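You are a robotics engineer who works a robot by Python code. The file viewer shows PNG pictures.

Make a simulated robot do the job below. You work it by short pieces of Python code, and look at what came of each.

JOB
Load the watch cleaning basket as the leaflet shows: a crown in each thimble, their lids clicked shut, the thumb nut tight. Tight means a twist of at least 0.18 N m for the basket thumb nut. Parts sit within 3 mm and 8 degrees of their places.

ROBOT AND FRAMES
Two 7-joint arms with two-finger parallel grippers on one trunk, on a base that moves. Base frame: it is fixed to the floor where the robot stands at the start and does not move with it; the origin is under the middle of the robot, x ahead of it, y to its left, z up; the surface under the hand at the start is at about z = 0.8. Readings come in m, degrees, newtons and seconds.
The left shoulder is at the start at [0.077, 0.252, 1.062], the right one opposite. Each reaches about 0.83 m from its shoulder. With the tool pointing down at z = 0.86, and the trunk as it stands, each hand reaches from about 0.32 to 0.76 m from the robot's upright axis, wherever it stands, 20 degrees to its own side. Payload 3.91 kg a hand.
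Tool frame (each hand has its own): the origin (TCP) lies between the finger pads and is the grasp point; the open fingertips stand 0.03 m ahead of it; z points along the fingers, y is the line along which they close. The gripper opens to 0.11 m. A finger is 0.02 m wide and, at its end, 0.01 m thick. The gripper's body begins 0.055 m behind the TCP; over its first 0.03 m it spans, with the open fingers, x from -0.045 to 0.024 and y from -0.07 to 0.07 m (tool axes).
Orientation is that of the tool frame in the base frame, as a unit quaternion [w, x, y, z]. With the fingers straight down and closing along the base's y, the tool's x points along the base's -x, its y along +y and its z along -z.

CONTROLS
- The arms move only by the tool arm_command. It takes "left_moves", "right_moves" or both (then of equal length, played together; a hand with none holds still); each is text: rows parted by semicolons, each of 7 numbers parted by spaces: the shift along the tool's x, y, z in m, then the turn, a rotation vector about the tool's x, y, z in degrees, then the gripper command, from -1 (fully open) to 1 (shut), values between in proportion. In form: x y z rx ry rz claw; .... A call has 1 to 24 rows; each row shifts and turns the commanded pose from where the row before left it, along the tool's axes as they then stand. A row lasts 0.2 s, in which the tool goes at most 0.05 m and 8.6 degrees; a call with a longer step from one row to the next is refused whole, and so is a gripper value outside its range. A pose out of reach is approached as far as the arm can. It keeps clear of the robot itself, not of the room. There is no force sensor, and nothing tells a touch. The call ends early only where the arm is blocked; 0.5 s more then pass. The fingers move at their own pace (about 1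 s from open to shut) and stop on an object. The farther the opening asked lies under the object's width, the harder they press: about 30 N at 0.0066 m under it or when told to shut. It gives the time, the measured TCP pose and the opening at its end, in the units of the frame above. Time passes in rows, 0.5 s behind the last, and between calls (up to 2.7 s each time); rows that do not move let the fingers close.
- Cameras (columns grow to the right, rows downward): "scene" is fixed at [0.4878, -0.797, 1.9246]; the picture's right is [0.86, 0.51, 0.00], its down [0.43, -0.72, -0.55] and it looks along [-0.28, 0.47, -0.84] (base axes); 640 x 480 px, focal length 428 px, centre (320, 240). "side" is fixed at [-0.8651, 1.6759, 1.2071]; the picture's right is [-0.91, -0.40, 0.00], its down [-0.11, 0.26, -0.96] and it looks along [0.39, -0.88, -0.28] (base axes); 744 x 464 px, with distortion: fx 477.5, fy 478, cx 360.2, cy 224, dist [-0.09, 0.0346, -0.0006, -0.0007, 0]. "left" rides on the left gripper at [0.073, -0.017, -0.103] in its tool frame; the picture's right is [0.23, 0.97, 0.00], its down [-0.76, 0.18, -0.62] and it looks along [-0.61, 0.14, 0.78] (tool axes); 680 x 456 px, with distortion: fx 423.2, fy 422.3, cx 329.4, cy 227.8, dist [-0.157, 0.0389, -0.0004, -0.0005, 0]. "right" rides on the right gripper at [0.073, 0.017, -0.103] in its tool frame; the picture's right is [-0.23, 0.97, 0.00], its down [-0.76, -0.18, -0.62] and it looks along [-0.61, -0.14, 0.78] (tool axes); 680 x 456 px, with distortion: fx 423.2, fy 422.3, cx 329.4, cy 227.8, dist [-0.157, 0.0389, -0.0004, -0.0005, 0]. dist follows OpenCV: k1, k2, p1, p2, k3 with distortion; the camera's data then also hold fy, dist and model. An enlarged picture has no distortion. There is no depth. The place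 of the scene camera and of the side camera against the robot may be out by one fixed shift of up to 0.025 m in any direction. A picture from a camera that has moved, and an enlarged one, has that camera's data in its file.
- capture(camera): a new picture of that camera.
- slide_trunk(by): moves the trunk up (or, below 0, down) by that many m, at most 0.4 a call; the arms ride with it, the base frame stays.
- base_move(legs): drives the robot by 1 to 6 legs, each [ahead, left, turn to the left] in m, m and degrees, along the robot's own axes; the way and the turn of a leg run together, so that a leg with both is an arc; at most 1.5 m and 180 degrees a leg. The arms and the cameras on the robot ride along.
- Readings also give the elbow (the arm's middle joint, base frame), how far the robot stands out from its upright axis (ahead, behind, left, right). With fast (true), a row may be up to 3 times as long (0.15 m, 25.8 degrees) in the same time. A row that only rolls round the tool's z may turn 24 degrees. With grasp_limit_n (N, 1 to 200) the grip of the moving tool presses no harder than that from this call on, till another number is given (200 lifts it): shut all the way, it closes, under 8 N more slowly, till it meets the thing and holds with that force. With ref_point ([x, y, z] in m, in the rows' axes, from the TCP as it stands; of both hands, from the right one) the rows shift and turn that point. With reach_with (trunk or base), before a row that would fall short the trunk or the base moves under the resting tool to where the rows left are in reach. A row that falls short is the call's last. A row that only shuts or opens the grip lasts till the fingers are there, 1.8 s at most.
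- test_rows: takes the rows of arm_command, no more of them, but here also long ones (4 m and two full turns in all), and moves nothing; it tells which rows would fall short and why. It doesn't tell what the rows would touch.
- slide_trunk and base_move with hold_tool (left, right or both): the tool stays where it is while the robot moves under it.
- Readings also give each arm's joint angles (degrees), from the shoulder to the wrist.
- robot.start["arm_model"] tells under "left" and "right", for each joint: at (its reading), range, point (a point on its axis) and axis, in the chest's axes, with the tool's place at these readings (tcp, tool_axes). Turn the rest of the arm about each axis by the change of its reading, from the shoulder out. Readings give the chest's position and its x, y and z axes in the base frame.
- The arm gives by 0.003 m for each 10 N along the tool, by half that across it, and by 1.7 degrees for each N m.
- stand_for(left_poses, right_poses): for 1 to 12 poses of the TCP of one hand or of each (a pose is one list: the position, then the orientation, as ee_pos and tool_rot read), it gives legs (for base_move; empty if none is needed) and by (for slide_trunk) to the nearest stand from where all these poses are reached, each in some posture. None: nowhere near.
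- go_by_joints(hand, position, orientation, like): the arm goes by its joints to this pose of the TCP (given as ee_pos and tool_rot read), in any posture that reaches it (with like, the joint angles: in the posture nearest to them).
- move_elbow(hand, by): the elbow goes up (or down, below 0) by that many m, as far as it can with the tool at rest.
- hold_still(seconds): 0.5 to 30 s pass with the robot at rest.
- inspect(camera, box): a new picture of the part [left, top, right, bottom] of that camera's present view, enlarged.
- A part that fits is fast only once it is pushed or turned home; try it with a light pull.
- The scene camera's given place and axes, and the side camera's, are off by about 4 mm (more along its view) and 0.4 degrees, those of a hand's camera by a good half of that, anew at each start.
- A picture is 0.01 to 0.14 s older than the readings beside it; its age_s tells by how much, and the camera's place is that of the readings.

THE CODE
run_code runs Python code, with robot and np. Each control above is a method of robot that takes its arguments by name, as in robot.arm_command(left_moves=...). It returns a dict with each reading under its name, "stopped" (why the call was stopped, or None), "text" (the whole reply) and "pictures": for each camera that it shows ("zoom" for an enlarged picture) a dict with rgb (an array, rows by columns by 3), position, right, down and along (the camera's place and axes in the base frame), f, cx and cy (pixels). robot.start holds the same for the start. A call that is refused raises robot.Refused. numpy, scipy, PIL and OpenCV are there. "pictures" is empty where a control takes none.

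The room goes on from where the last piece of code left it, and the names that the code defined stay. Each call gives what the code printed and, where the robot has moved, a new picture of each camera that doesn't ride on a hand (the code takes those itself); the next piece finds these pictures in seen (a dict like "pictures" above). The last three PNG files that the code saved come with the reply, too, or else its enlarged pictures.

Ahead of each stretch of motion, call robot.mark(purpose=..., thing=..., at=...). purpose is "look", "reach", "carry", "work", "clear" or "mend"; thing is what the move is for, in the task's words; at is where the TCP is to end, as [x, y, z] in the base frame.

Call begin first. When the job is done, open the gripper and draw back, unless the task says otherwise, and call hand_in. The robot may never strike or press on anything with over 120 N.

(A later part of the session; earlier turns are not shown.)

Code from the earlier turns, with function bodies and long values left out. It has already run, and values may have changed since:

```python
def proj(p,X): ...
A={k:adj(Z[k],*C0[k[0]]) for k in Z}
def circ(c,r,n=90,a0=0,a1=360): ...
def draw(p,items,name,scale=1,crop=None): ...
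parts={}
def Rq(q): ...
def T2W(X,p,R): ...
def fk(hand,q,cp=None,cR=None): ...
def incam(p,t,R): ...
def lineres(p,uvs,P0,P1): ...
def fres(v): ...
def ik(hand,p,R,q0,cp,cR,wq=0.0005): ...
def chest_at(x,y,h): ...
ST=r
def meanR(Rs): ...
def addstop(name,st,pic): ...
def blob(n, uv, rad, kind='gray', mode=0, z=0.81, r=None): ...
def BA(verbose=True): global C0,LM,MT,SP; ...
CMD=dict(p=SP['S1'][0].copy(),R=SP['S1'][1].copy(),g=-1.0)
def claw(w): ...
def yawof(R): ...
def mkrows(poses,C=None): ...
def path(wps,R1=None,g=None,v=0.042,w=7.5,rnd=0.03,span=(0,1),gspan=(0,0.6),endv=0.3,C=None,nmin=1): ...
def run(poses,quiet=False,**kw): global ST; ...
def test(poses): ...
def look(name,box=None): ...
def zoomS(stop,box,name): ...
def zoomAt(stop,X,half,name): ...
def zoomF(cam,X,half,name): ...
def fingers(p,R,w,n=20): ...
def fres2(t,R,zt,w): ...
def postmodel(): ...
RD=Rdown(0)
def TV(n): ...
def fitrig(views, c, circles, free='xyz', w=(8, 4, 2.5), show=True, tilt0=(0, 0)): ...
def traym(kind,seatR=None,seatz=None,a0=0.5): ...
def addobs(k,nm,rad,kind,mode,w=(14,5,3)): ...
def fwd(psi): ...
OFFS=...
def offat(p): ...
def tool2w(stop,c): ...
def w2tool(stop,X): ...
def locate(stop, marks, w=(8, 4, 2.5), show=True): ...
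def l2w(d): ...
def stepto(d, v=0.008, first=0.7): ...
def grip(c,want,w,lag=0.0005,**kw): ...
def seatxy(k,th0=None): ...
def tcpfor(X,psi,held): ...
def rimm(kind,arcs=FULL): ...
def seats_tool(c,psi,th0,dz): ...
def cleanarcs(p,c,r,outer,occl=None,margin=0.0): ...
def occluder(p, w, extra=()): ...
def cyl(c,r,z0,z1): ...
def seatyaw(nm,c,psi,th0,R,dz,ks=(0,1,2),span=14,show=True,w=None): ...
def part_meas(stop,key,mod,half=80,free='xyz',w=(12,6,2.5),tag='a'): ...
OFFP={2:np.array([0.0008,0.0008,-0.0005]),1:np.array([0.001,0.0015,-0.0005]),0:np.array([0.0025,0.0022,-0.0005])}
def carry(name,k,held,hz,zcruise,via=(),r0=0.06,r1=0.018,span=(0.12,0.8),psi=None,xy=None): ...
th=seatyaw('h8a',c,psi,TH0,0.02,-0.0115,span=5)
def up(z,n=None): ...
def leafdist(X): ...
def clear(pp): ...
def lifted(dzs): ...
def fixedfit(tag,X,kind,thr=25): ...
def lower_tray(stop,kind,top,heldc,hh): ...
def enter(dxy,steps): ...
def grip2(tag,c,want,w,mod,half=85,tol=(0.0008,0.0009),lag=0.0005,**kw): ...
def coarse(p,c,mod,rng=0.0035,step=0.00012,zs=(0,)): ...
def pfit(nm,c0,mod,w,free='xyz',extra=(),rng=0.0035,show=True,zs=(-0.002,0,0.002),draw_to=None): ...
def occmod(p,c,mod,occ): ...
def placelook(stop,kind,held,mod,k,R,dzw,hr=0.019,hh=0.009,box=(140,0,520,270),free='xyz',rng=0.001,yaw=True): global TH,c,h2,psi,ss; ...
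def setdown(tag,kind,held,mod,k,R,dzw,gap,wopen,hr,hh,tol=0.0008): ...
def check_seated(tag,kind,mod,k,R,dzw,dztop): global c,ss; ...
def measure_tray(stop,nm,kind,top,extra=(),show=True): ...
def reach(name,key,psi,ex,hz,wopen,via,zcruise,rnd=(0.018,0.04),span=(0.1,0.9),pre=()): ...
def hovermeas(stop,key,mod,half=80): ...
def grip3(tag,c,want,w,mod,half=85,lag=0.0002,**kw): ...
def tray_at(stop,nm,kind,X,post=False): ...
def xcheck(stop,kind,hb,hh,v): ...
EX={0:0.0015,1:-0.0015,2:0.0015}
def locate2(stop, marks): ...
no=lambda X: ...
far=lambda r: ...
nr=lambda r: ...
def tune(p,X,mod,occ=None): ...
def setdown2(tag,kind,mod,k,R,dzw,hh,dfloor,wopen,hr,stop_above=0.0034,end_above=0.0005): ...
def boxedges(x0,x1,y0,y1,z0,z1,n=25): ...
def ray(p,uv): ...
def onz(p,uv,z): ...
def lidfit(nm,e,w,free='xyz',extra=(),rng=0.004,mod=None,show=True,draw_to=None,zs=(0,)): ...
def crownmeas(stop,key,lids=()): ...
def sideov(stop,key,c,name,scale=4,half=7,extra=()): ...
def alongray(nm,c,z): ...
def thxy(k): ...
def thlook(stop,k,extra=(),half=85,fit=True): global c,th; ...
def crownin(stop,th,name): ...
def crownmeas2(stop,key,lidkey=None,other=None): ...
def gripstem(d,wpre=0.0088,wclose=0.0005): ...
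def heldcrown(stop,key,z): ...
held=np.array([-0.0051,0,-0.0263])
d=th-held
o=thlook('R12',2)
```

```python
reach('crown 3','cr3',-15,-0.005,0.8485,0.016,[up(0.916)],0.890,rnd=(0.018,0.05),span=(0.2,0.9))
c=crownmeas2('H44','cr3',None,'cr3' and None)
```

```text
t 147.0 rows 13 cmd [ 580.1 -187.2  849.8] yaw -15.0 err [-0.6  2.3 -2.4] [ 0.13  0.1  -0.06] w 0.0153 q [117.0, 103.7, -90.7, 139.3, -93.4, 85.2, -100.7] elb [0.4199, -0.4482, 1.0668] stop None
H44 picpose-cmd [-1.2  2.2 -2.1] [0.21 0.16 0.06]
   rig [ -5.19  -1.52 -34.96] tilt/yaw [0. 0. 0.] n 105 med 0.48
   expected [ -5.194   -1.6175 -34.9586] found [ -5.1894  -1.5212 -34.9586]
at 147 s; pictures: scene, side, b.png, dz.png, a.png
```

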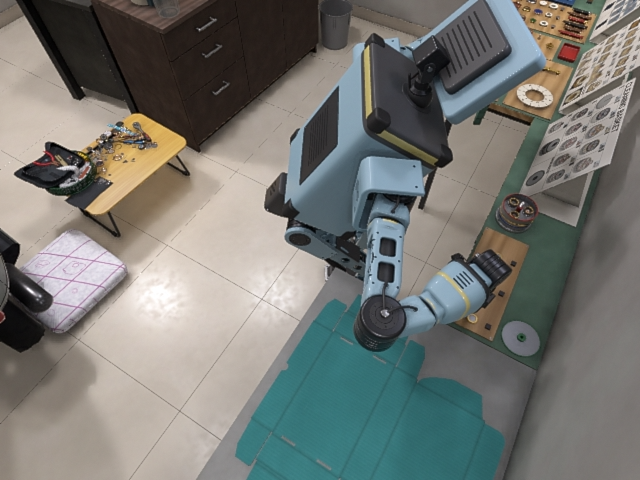

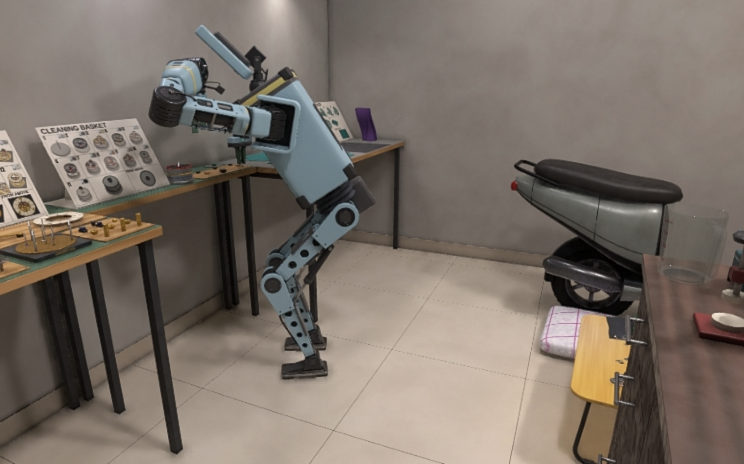

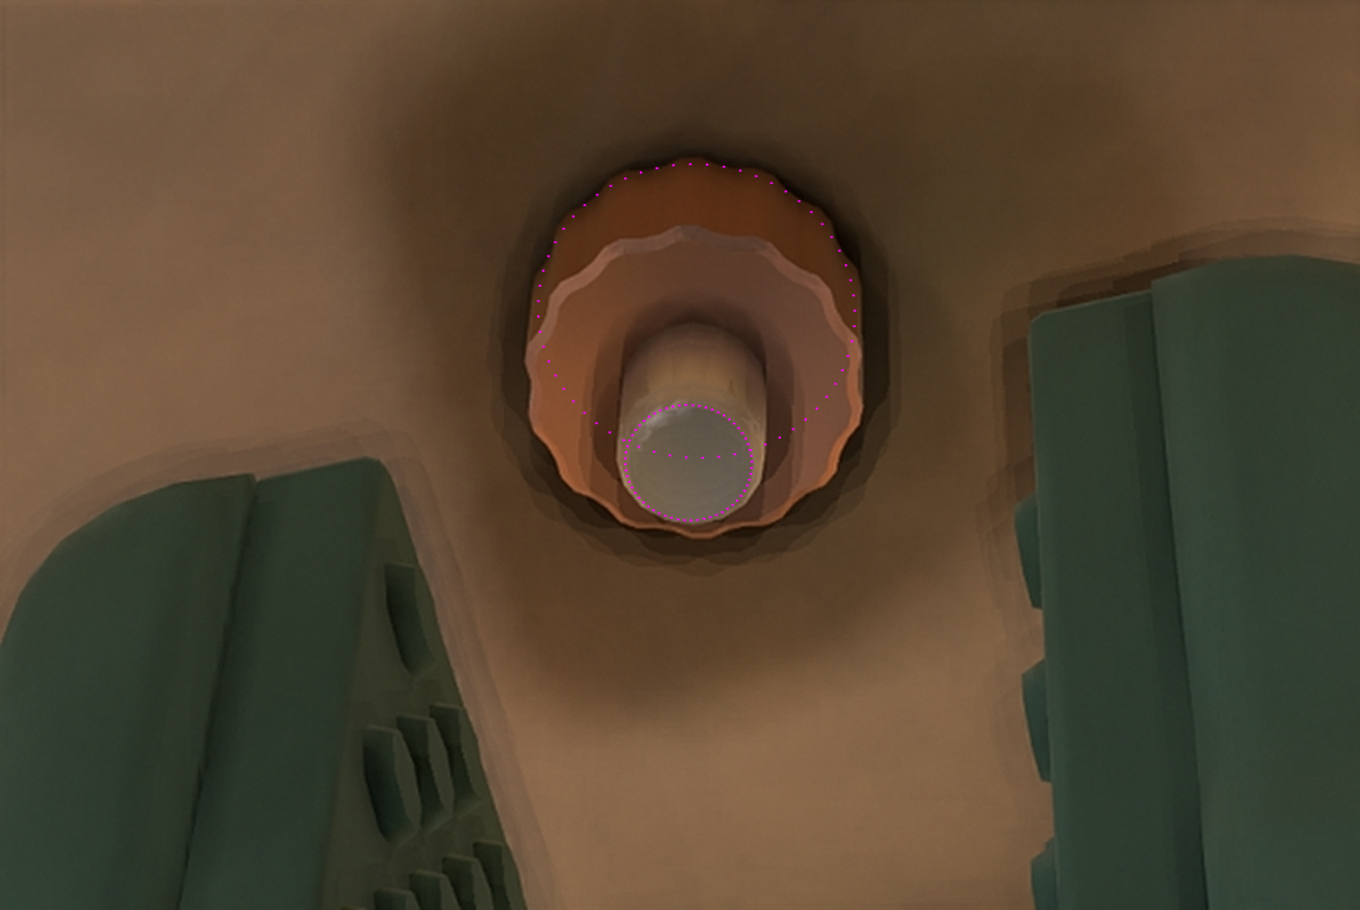

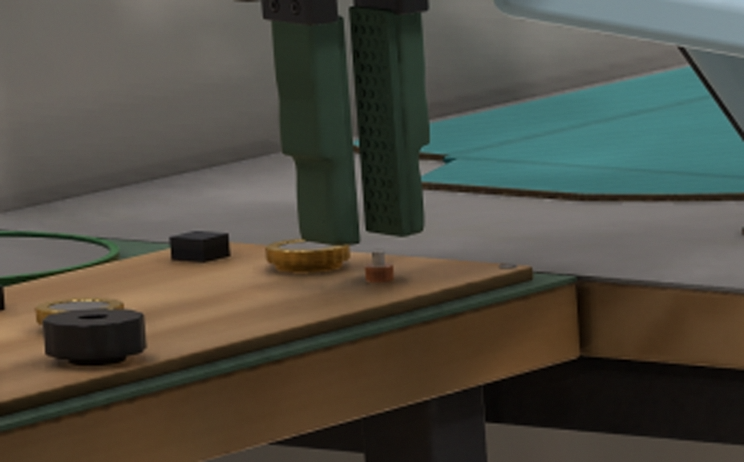

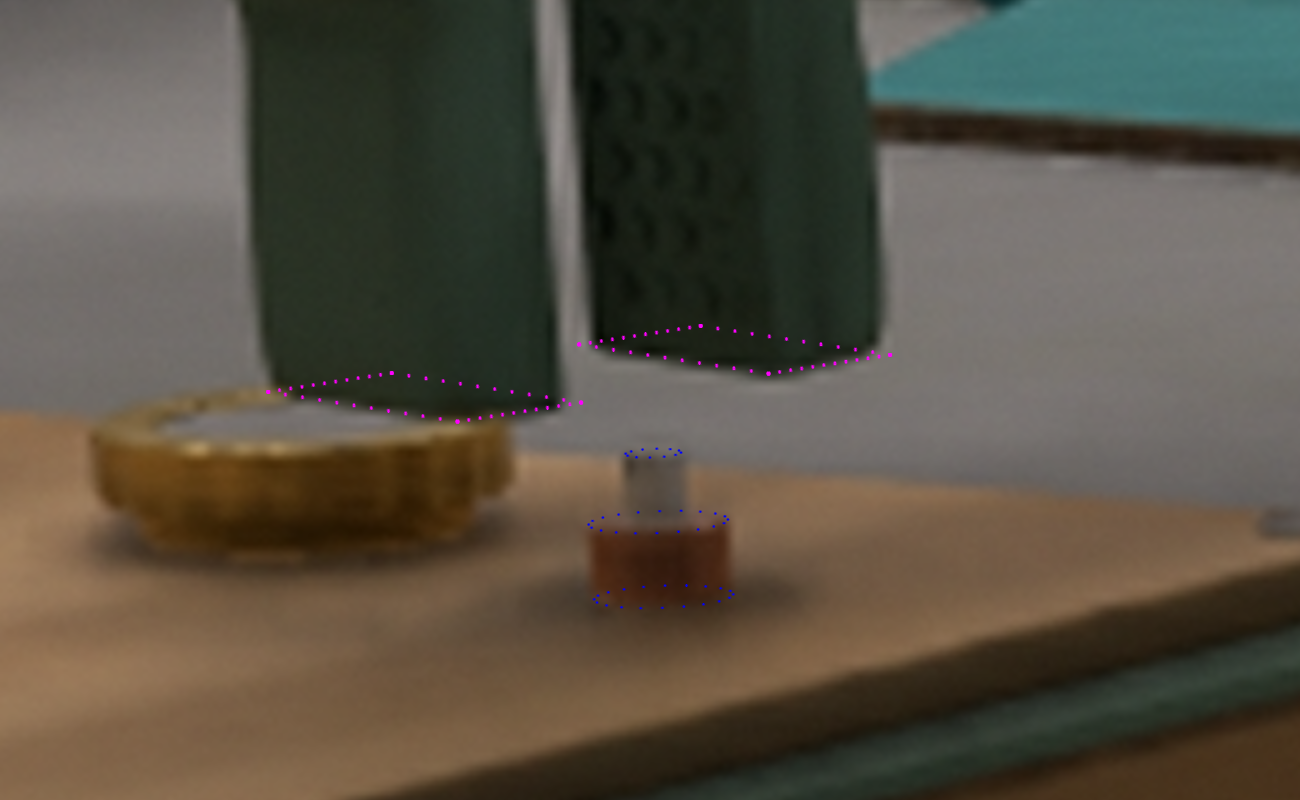

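```python
c=alongray('h44a',c,-0.0347)
o=(parts['cr3']-CMD['R']@RD.T@c[:3])-CMD['p'];OFFS.append((parts['cr3'],(o+[-0.0013,0.0007,-0.0015])/2));print(o*1000,c*1000)
gripstem(np.array([-0.0002,-0.0009,-0.0082]))
held=heldcrown('G15','cr3',-0.027);print(held*1000)
```

```text
[-0.8805  2.1837 -2.5422] [ -5.3152  -1.4827 -34.7   ]
t 148.6 rows 5 cmd [ 579.6 -188.   841.6] yaw -15.0 err [-2.   1.1 -1.7] [ 0.14  0.21 -0.06] w 0.0029 q [116.1, 104.1, -91.6, 139.4, -94.6, 83.8, -100.9] elb [0.4198, -0.4493, 1.0654] stop None
G15 picpose-cmd [-3.8  1.5 -0.9] [0.26 0.14 0.16]
   rig [ -4.26   0.26 -27.  ] tilt/yaw [0. 0. 0.] n 12 med 0.74
[ -4.26     0.2568 -27.    ]
at 149 s; pictures: scene, side, b.png, dz.png, a.png
```

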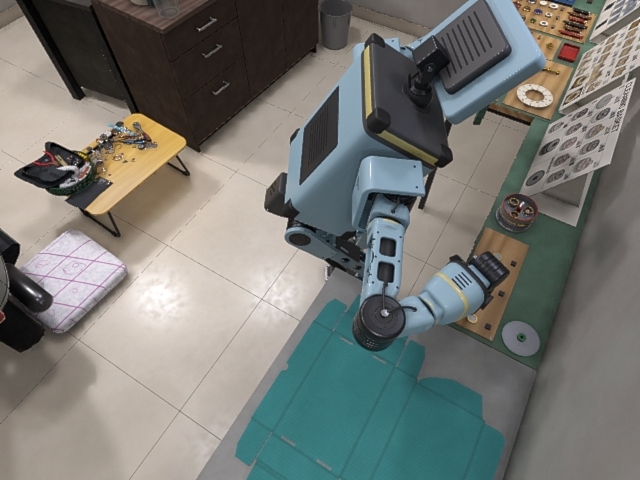

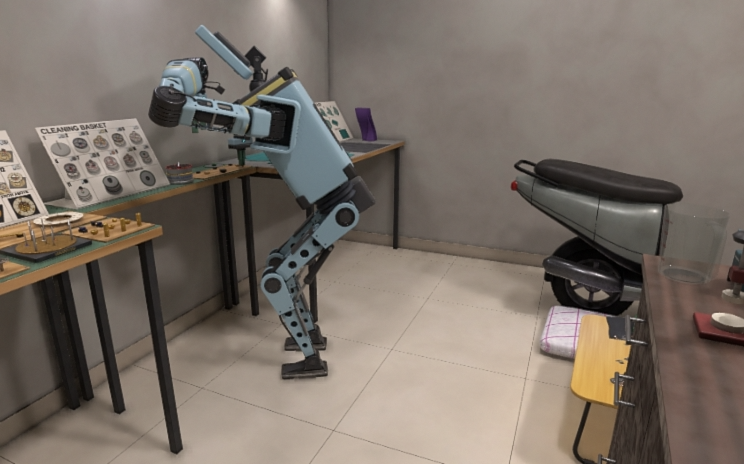

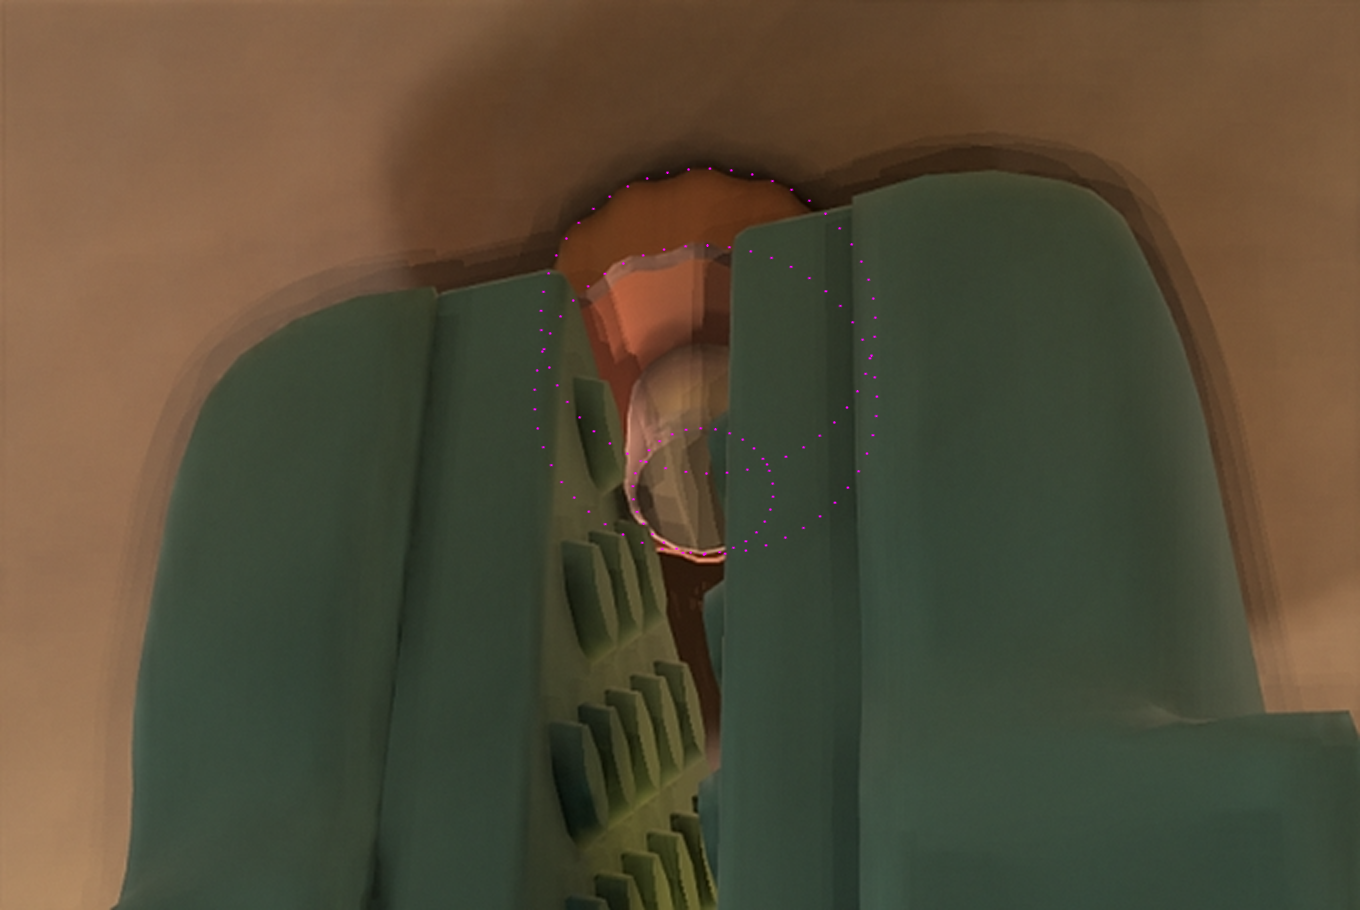

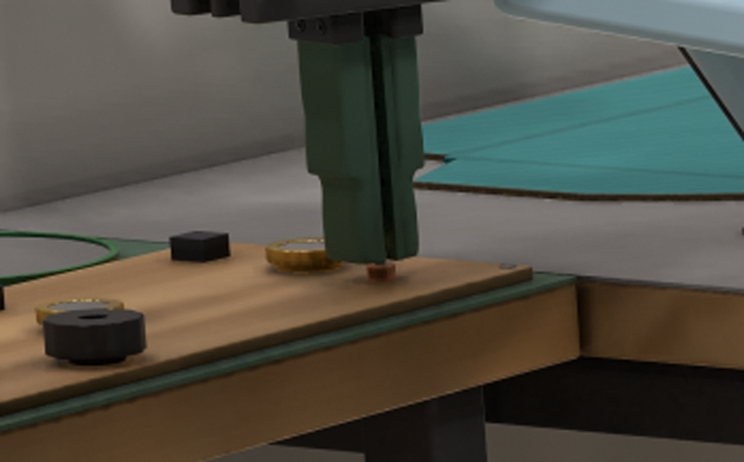

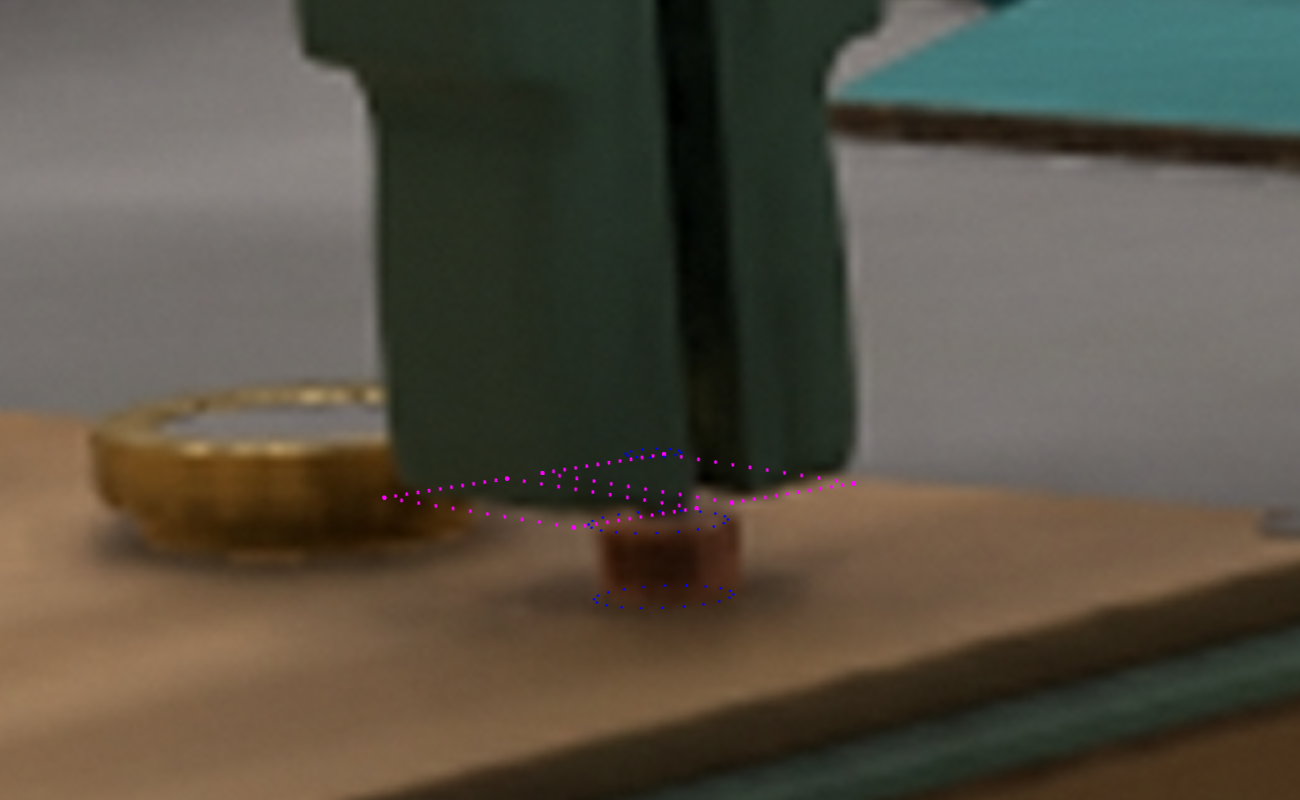

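```python
held=np.array([-0.0039,0.0002,-0.0279])
OFFP[1]=np.array([-0.0012,0.0,-0.001])
carry('crown 3',1,held,0.8968,0.926,r0=0.08,r1=0.013,xy=thxy(1))
OFFP[1]=thlook('H45',1,[cyl(held,.005,held[2]-.0096,held[2])]);print(OFFP[1]*1000)
```

```text
t 151.8 rows 14 cmd [589.8 212.  897.8] yaw -39.8 err [0.3 1.7 1.7] [-0.11  0.04 -0.08] w 0.0028 q [123.2, 26.0, -86.3, 101.8, -88.3, 93.9, -35.6] elb [0.6362, -0.09, 1.0673] stop None
H45 picpose-cmd [-0.7  2.2  0.8] [-0.25 -0.01 -0.08]
   rig [ 25.54  -3.32 -33.93] tilt/yaw [0. 0. 0.] n 85 med 0.27
   tray in world by readings [607.03 194.92 865.16]
   rig [ -3.03  -2.22 -41.93] tilt/yaw [0. 0. 0.] n 103 med 0.26
   thimble by tray [ -2.8923  -2.4913 -41.9259] fit [ -3.0268  -2.2205 -41.9259]
[-0.2514  2.7127  0.1259]
at 152 s; pictures: scene, side, h45a.png, h45b.png, a.png
```

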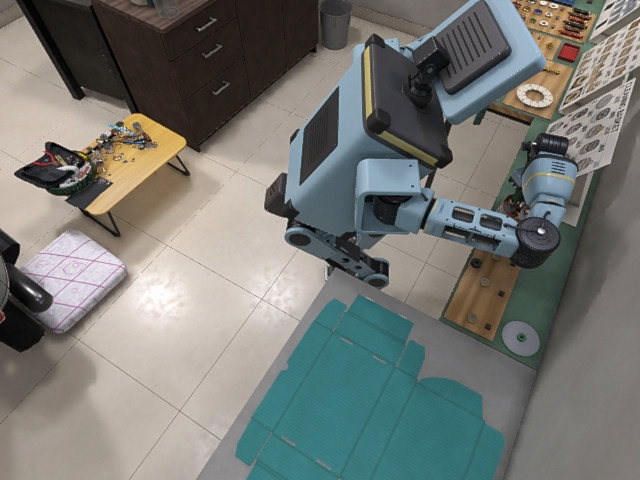

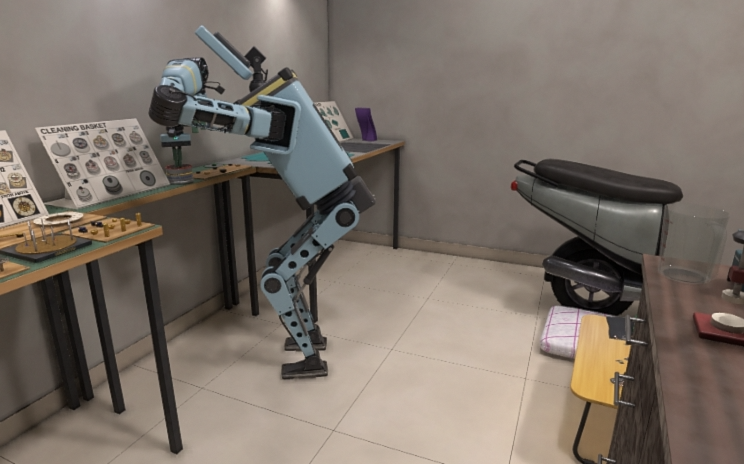

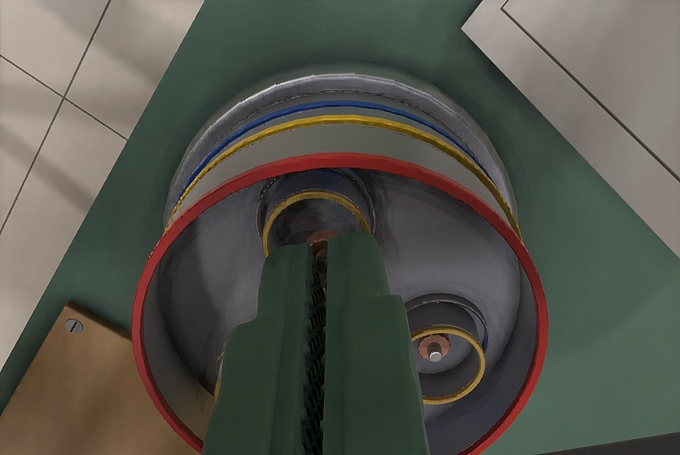

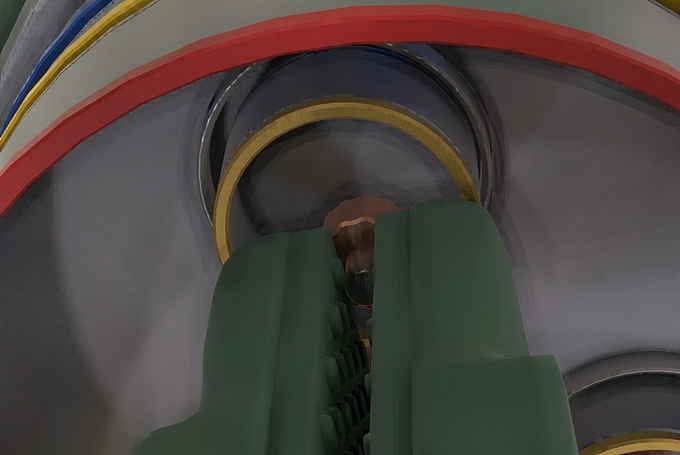

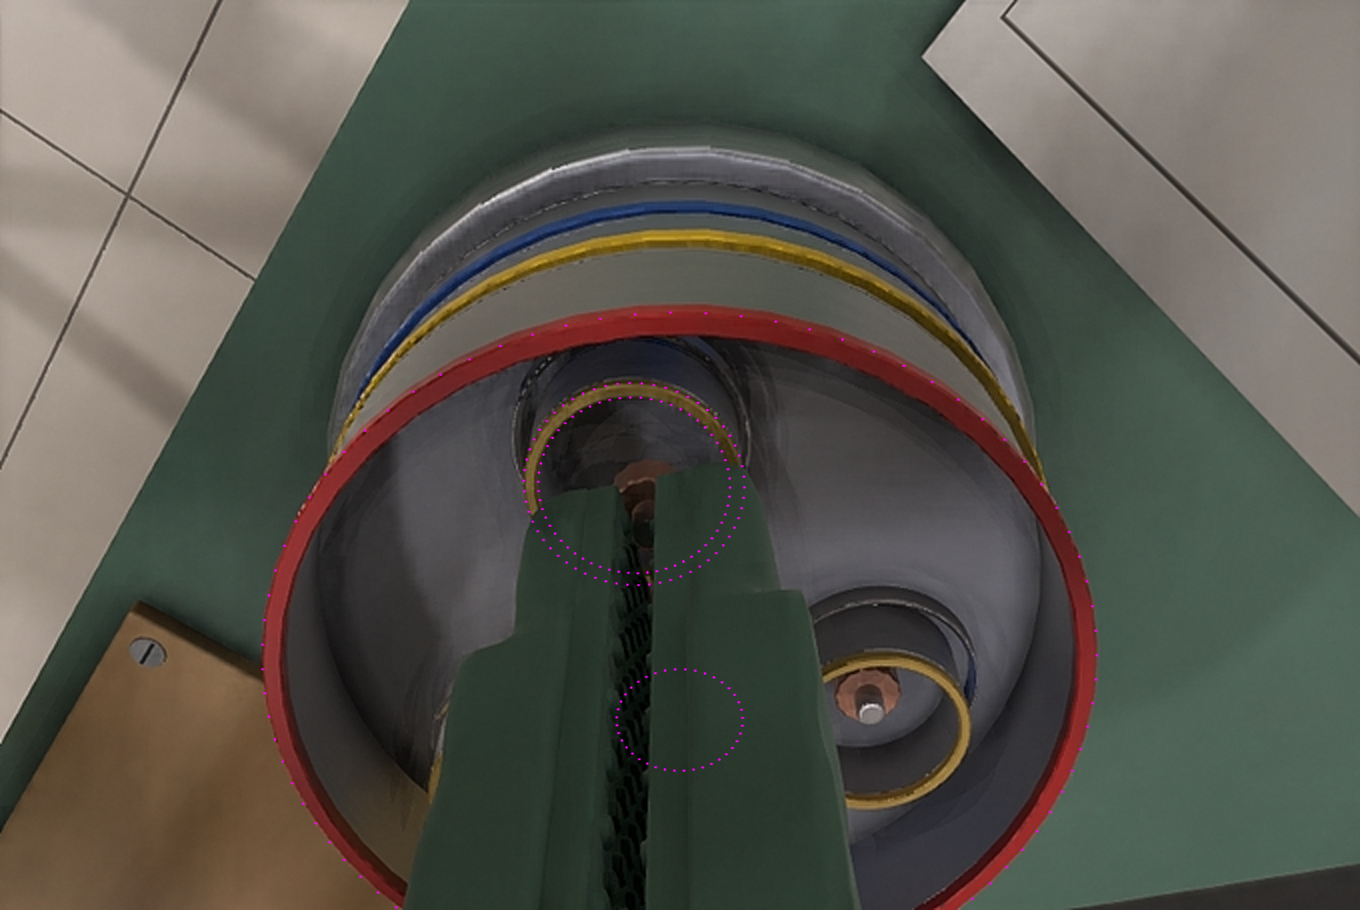

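```python
d=th-held;d[2]=th[2]+0.030+0.0013;d[:2]*=0.6;print(d*1000)
run(stepto(d))
o=thlook('H46',1,[cyl(held,.005,held[2]-.0096,held[2])]);print(o*1000,(th-held)*1000)
```

```text
[  0.5239  -1.4523 -10.6259]
t 153.1 rows 3 cmd [589.2 210.5 887.2] yaw -39.8 err [-0.1  1.1  0.2] [-0.    0.   -0.08] w 0.0028 q [122.2, 26.3, -86.9, 102.3, -89.4, 93.1, -35.5] elb [0.6377, -0.0923, 1.0591] stop None
H46 picpose-cmd [-0.7  2.9 -0.1] [-0.07 -0.06 -0.01]
   rig [ 25.53  -1.82 -22.89] tilt/yaw [0. 0. 0.] n 76 med 0.25
   tray in world by readings [607.25 194.77 864.35]
   rig [ -2.98  -0.66 -30.89] tilt/yaw [0. 0. 0.] n 57 med 0.71
   thimble by tray [ -2.9023  -0.9863 -30.8882] fit [ -2.9835  -0.6624 -30.8882]
[-0.68    3.0012 -0.2859] [ 0.9165 -0.8624 -2.9882]
at 153 s; pictures: scene, side, h46a.png, h46b.png, a.png
```

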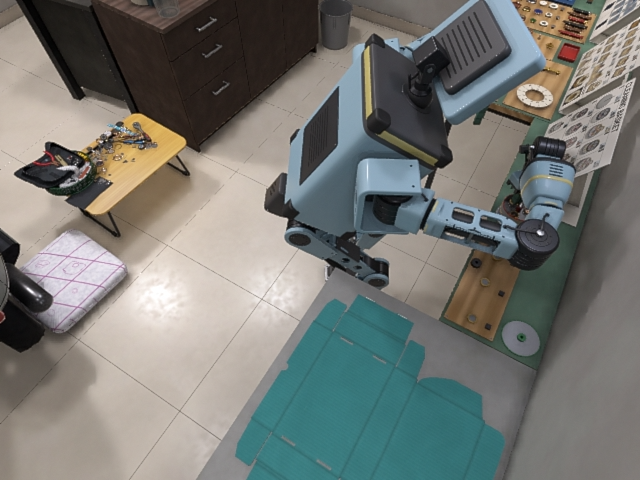

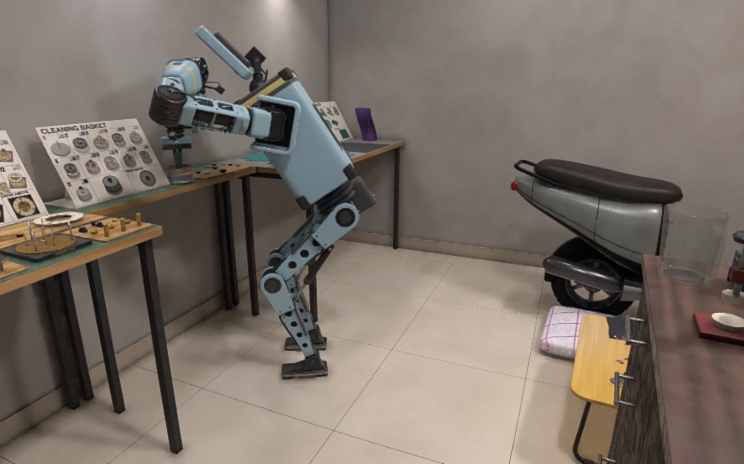

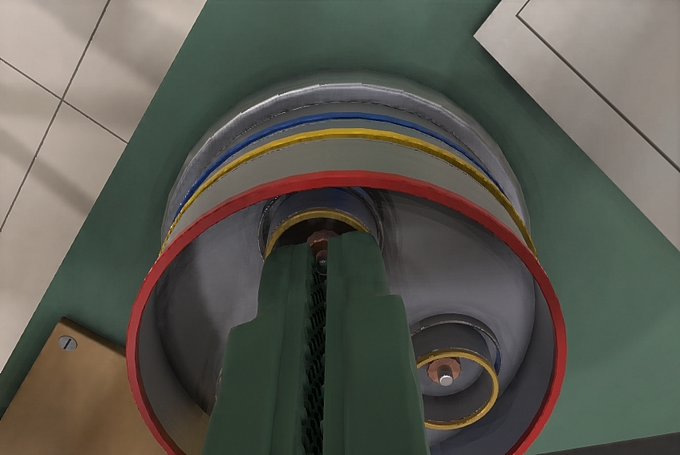

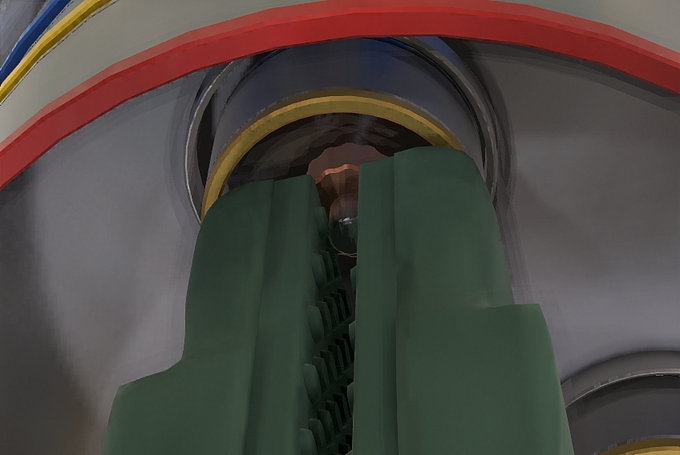

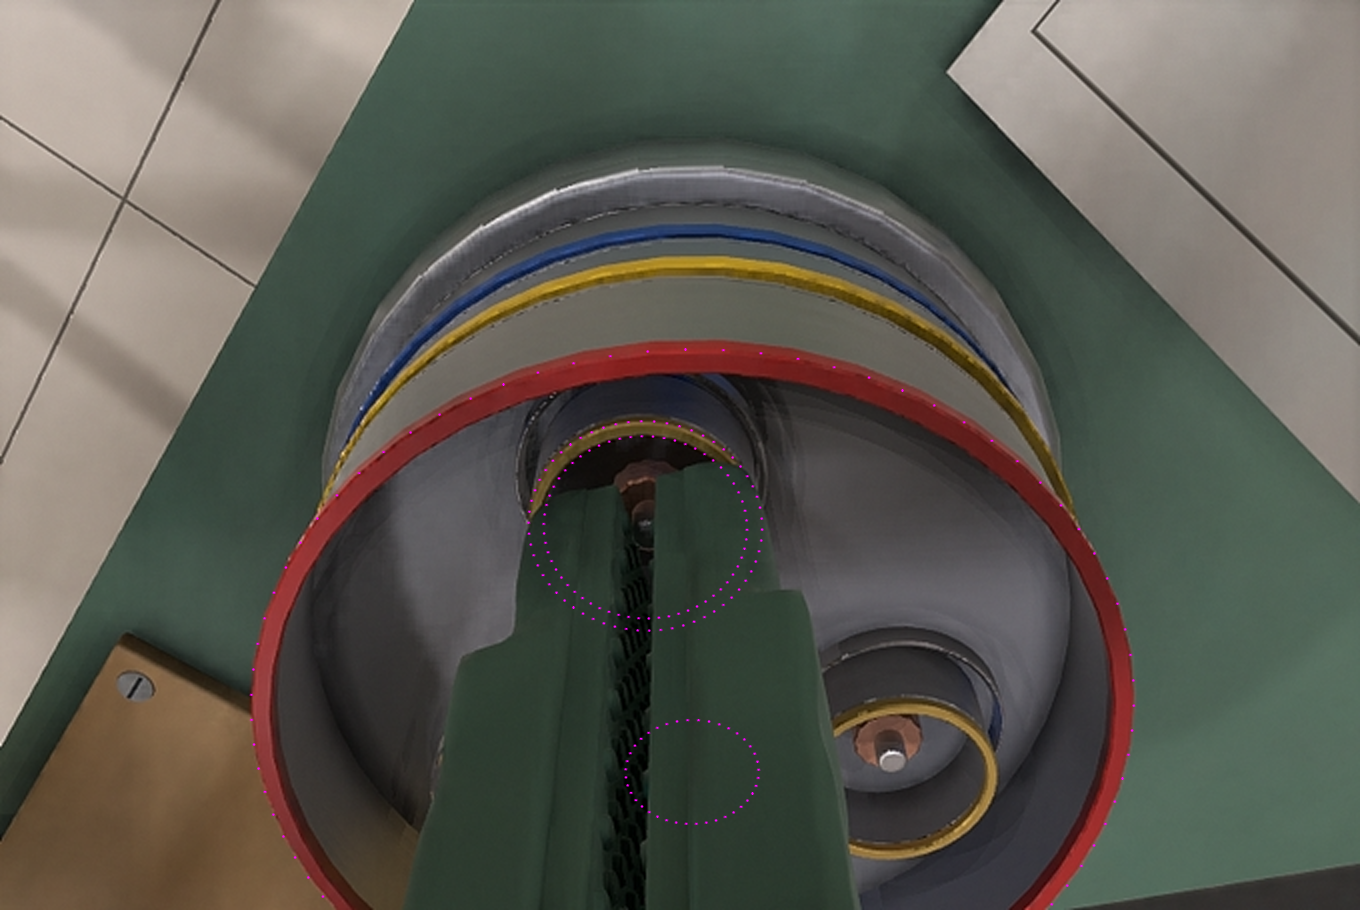

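```python
run([(CMD['p'],CMD['R'],claw(0.014))])
o=thlook('R13',1)
v=crownin('R13',th,'b')
```

```text
t 153.7 rows 1 cmd [589.2 210.5 887.2] yaw -39.8 err [-0.1  1.1  0.2] [-0.    0.   -0.08] w 0.0139 q [122.2, 26.3, -86.9, 102.3, -89.5, 93.0, -35.4] elb [0.6377, -0.0923, 1.0591] stop None
R13 picpose-cmd [-0.8  3.  -0.2] [-0.03 -0.1  -0.01]
   rig [ 25.56  -1.82 -22.89] tilt/yaw [0. 0. 0.] n 89 med 0.25
   tray in world by readings [607.26 194.8  864.33]
   rig [ -2.98  -0.32 -30.89] tilt/yaw [0. 0. 0.] n 103 med 0.73
   thimble by tray [ -2.8678  -0.987  -30.8902] fit [ -2.9814  -0.3244 -30.8902]
   rig [ -4.55  -0.26 -34.79] tilt/yaw [0. 0. 0.] n 40 med 0.47
   crown-thimble [-1.5698  0.0662  0.    ]
at 154 s; pictures: scene, side, a.png, r13c.png, b.png
```

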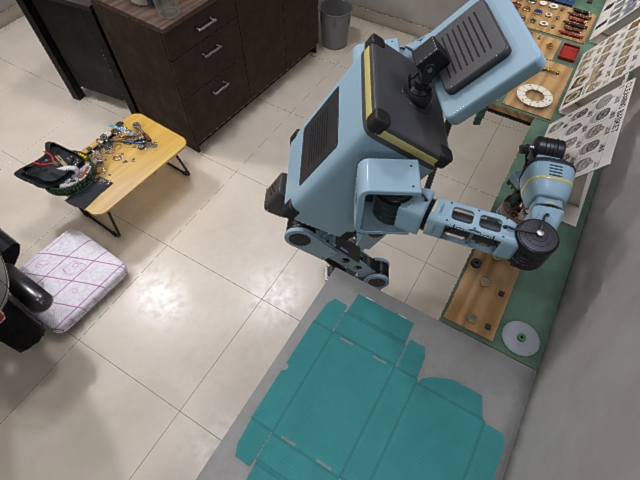

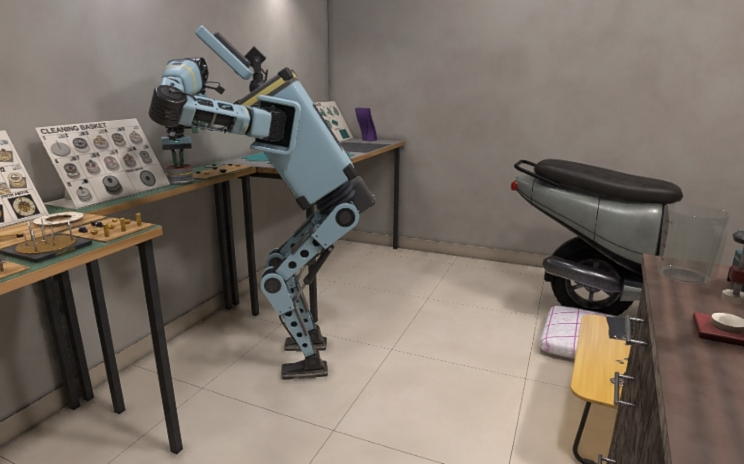

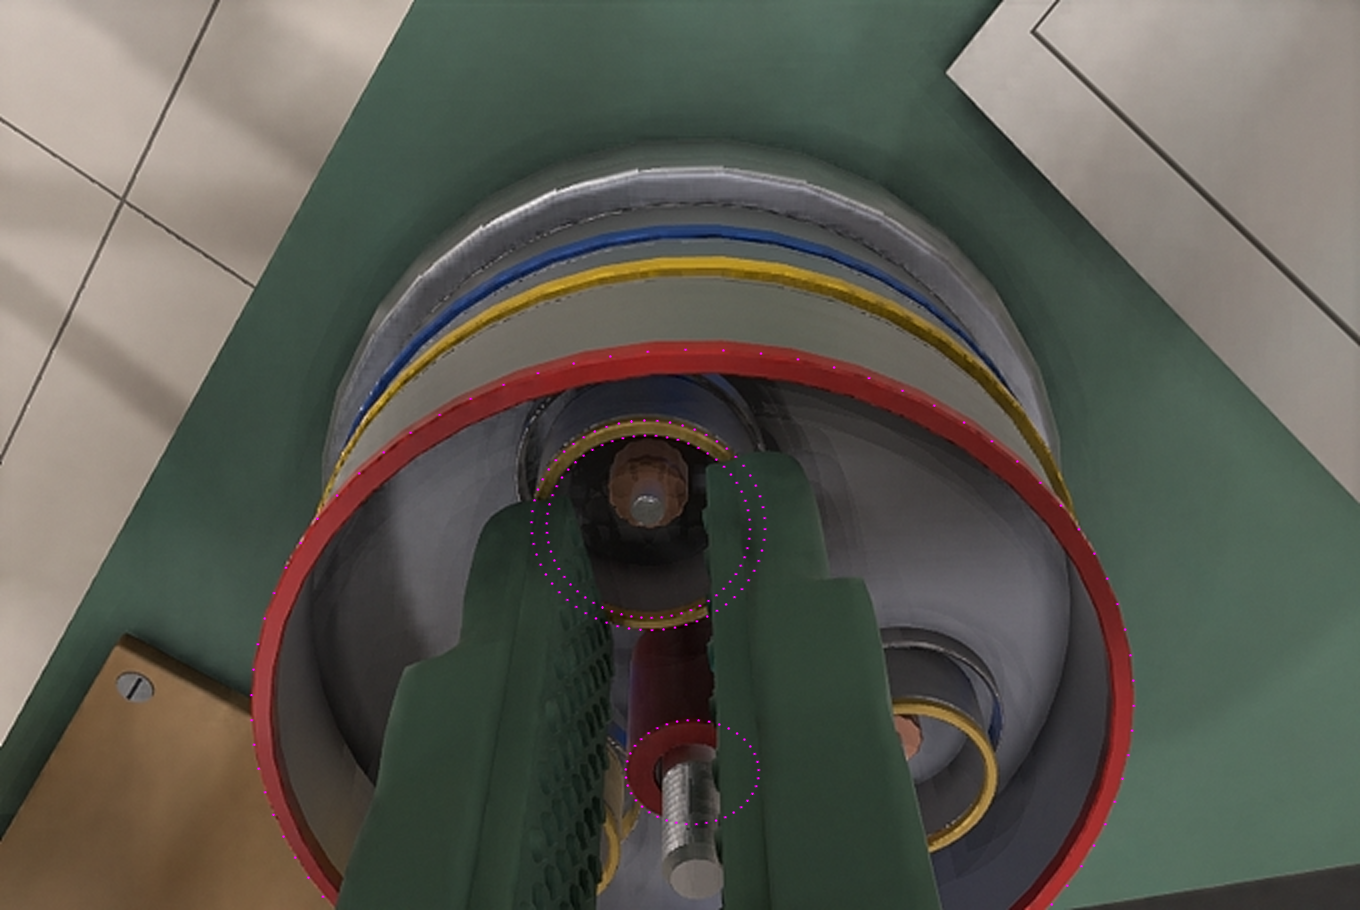

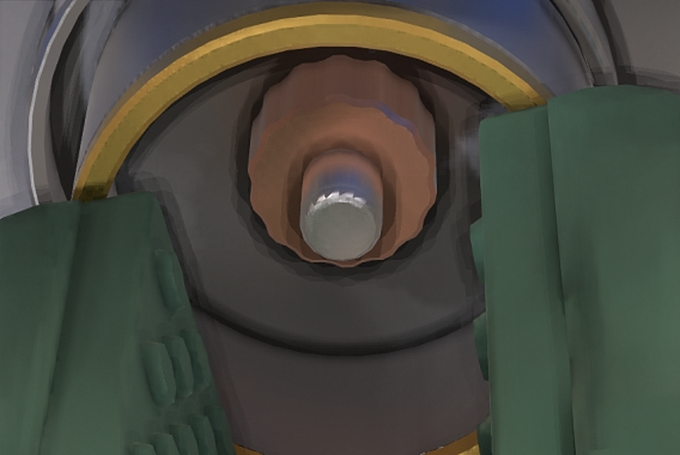

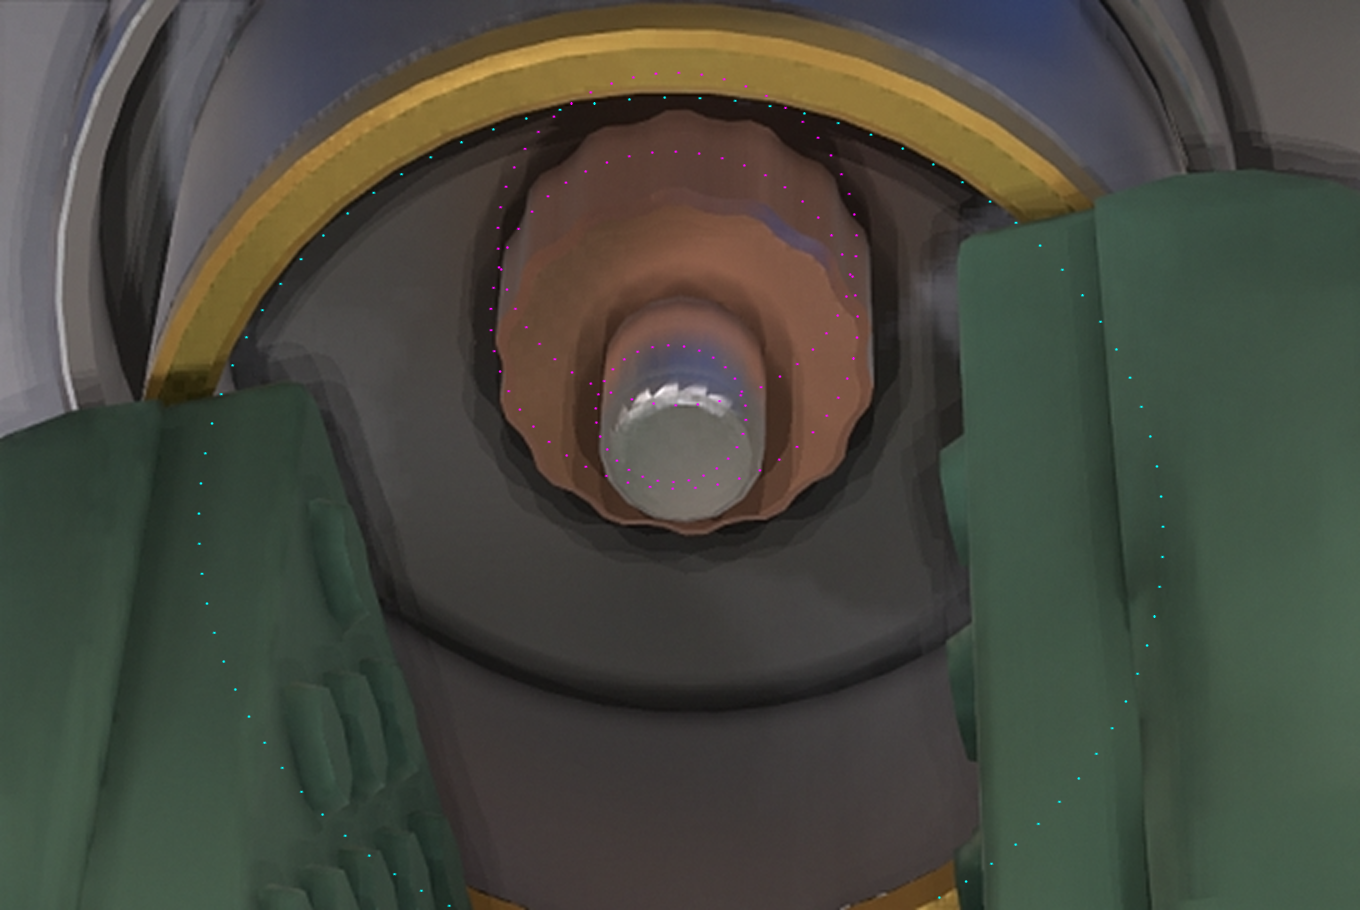

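```python
def sideov2(stop,key,c,name,scale=5,rings=((0,.0135),(-.005,.0135),(-.007,.011))):
    X=parts[key];zoomF('side',X+[0,0,0.002],12,'dz');p=A['dz'];w=ST['right_width']
    Rw=SP[stop][1]@RD.T;T=lambda Q:(np.array(Q)-np.array(c[:3]))@Rw.T+X
    items=[(T(boxedges(-.01,.01,s*w/2,s*(w/2+.01),-.03,-.0299,12)),(255,0,255)) for s in(1,-1)]
    items+=[(circ(X+[0,0,dz],r,40),(0,0,255)) for dz,r in rings]
    u=proj(p,X)[0];draw(p,items,name,scale,crop=(u[0]-130,u[1]-90,u[0]+130,u[1]+70));return p
def lidmeas(stop,key):
    look(stop);w=ST['right_width'];nm=stop.lower()+'a';e=w2tool(stop,parts[key]);zoomAt(stop,parts[key],70,nm)
    c=lidfit(nm,e,w,draw_to='b');print('   expected',e*1000)
    sideov2(stop,key,c,'a');return c[:3]
reach('lid 1','lid1',-39.8,EX[1],0.8465,0.038,[up(0.926)],0.897,rnd=(0.016,0.05),span=(0.2,0.9))
c=lidmeas('H47','lid1')
```

```text
t 156.1 rows 9 cmd [610.5  27.1 848.2] yaw -39.8 err [-2.1  2.1  0.7] [ 0.11 -0.04 -0.08] w 0.0376 q [117.1, 59.6, -88.0, 126.2, -93.7, 89.4, -44.9] elb [0.604, -0.28, 1.0442] stop None
H47 picpose-cmd [-4.5  1.4  0.7] [ 0.14 -0.14 -0.13]
   rig [  0.96  -0.51 -38.81] tilt/yaw [0. 0. 0.] n 174 med 1.68
   expected [  0.8929   0.5802 -38.9365]
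at 156 s; pictures: scene, side, b.png, dz.png, a.png
```

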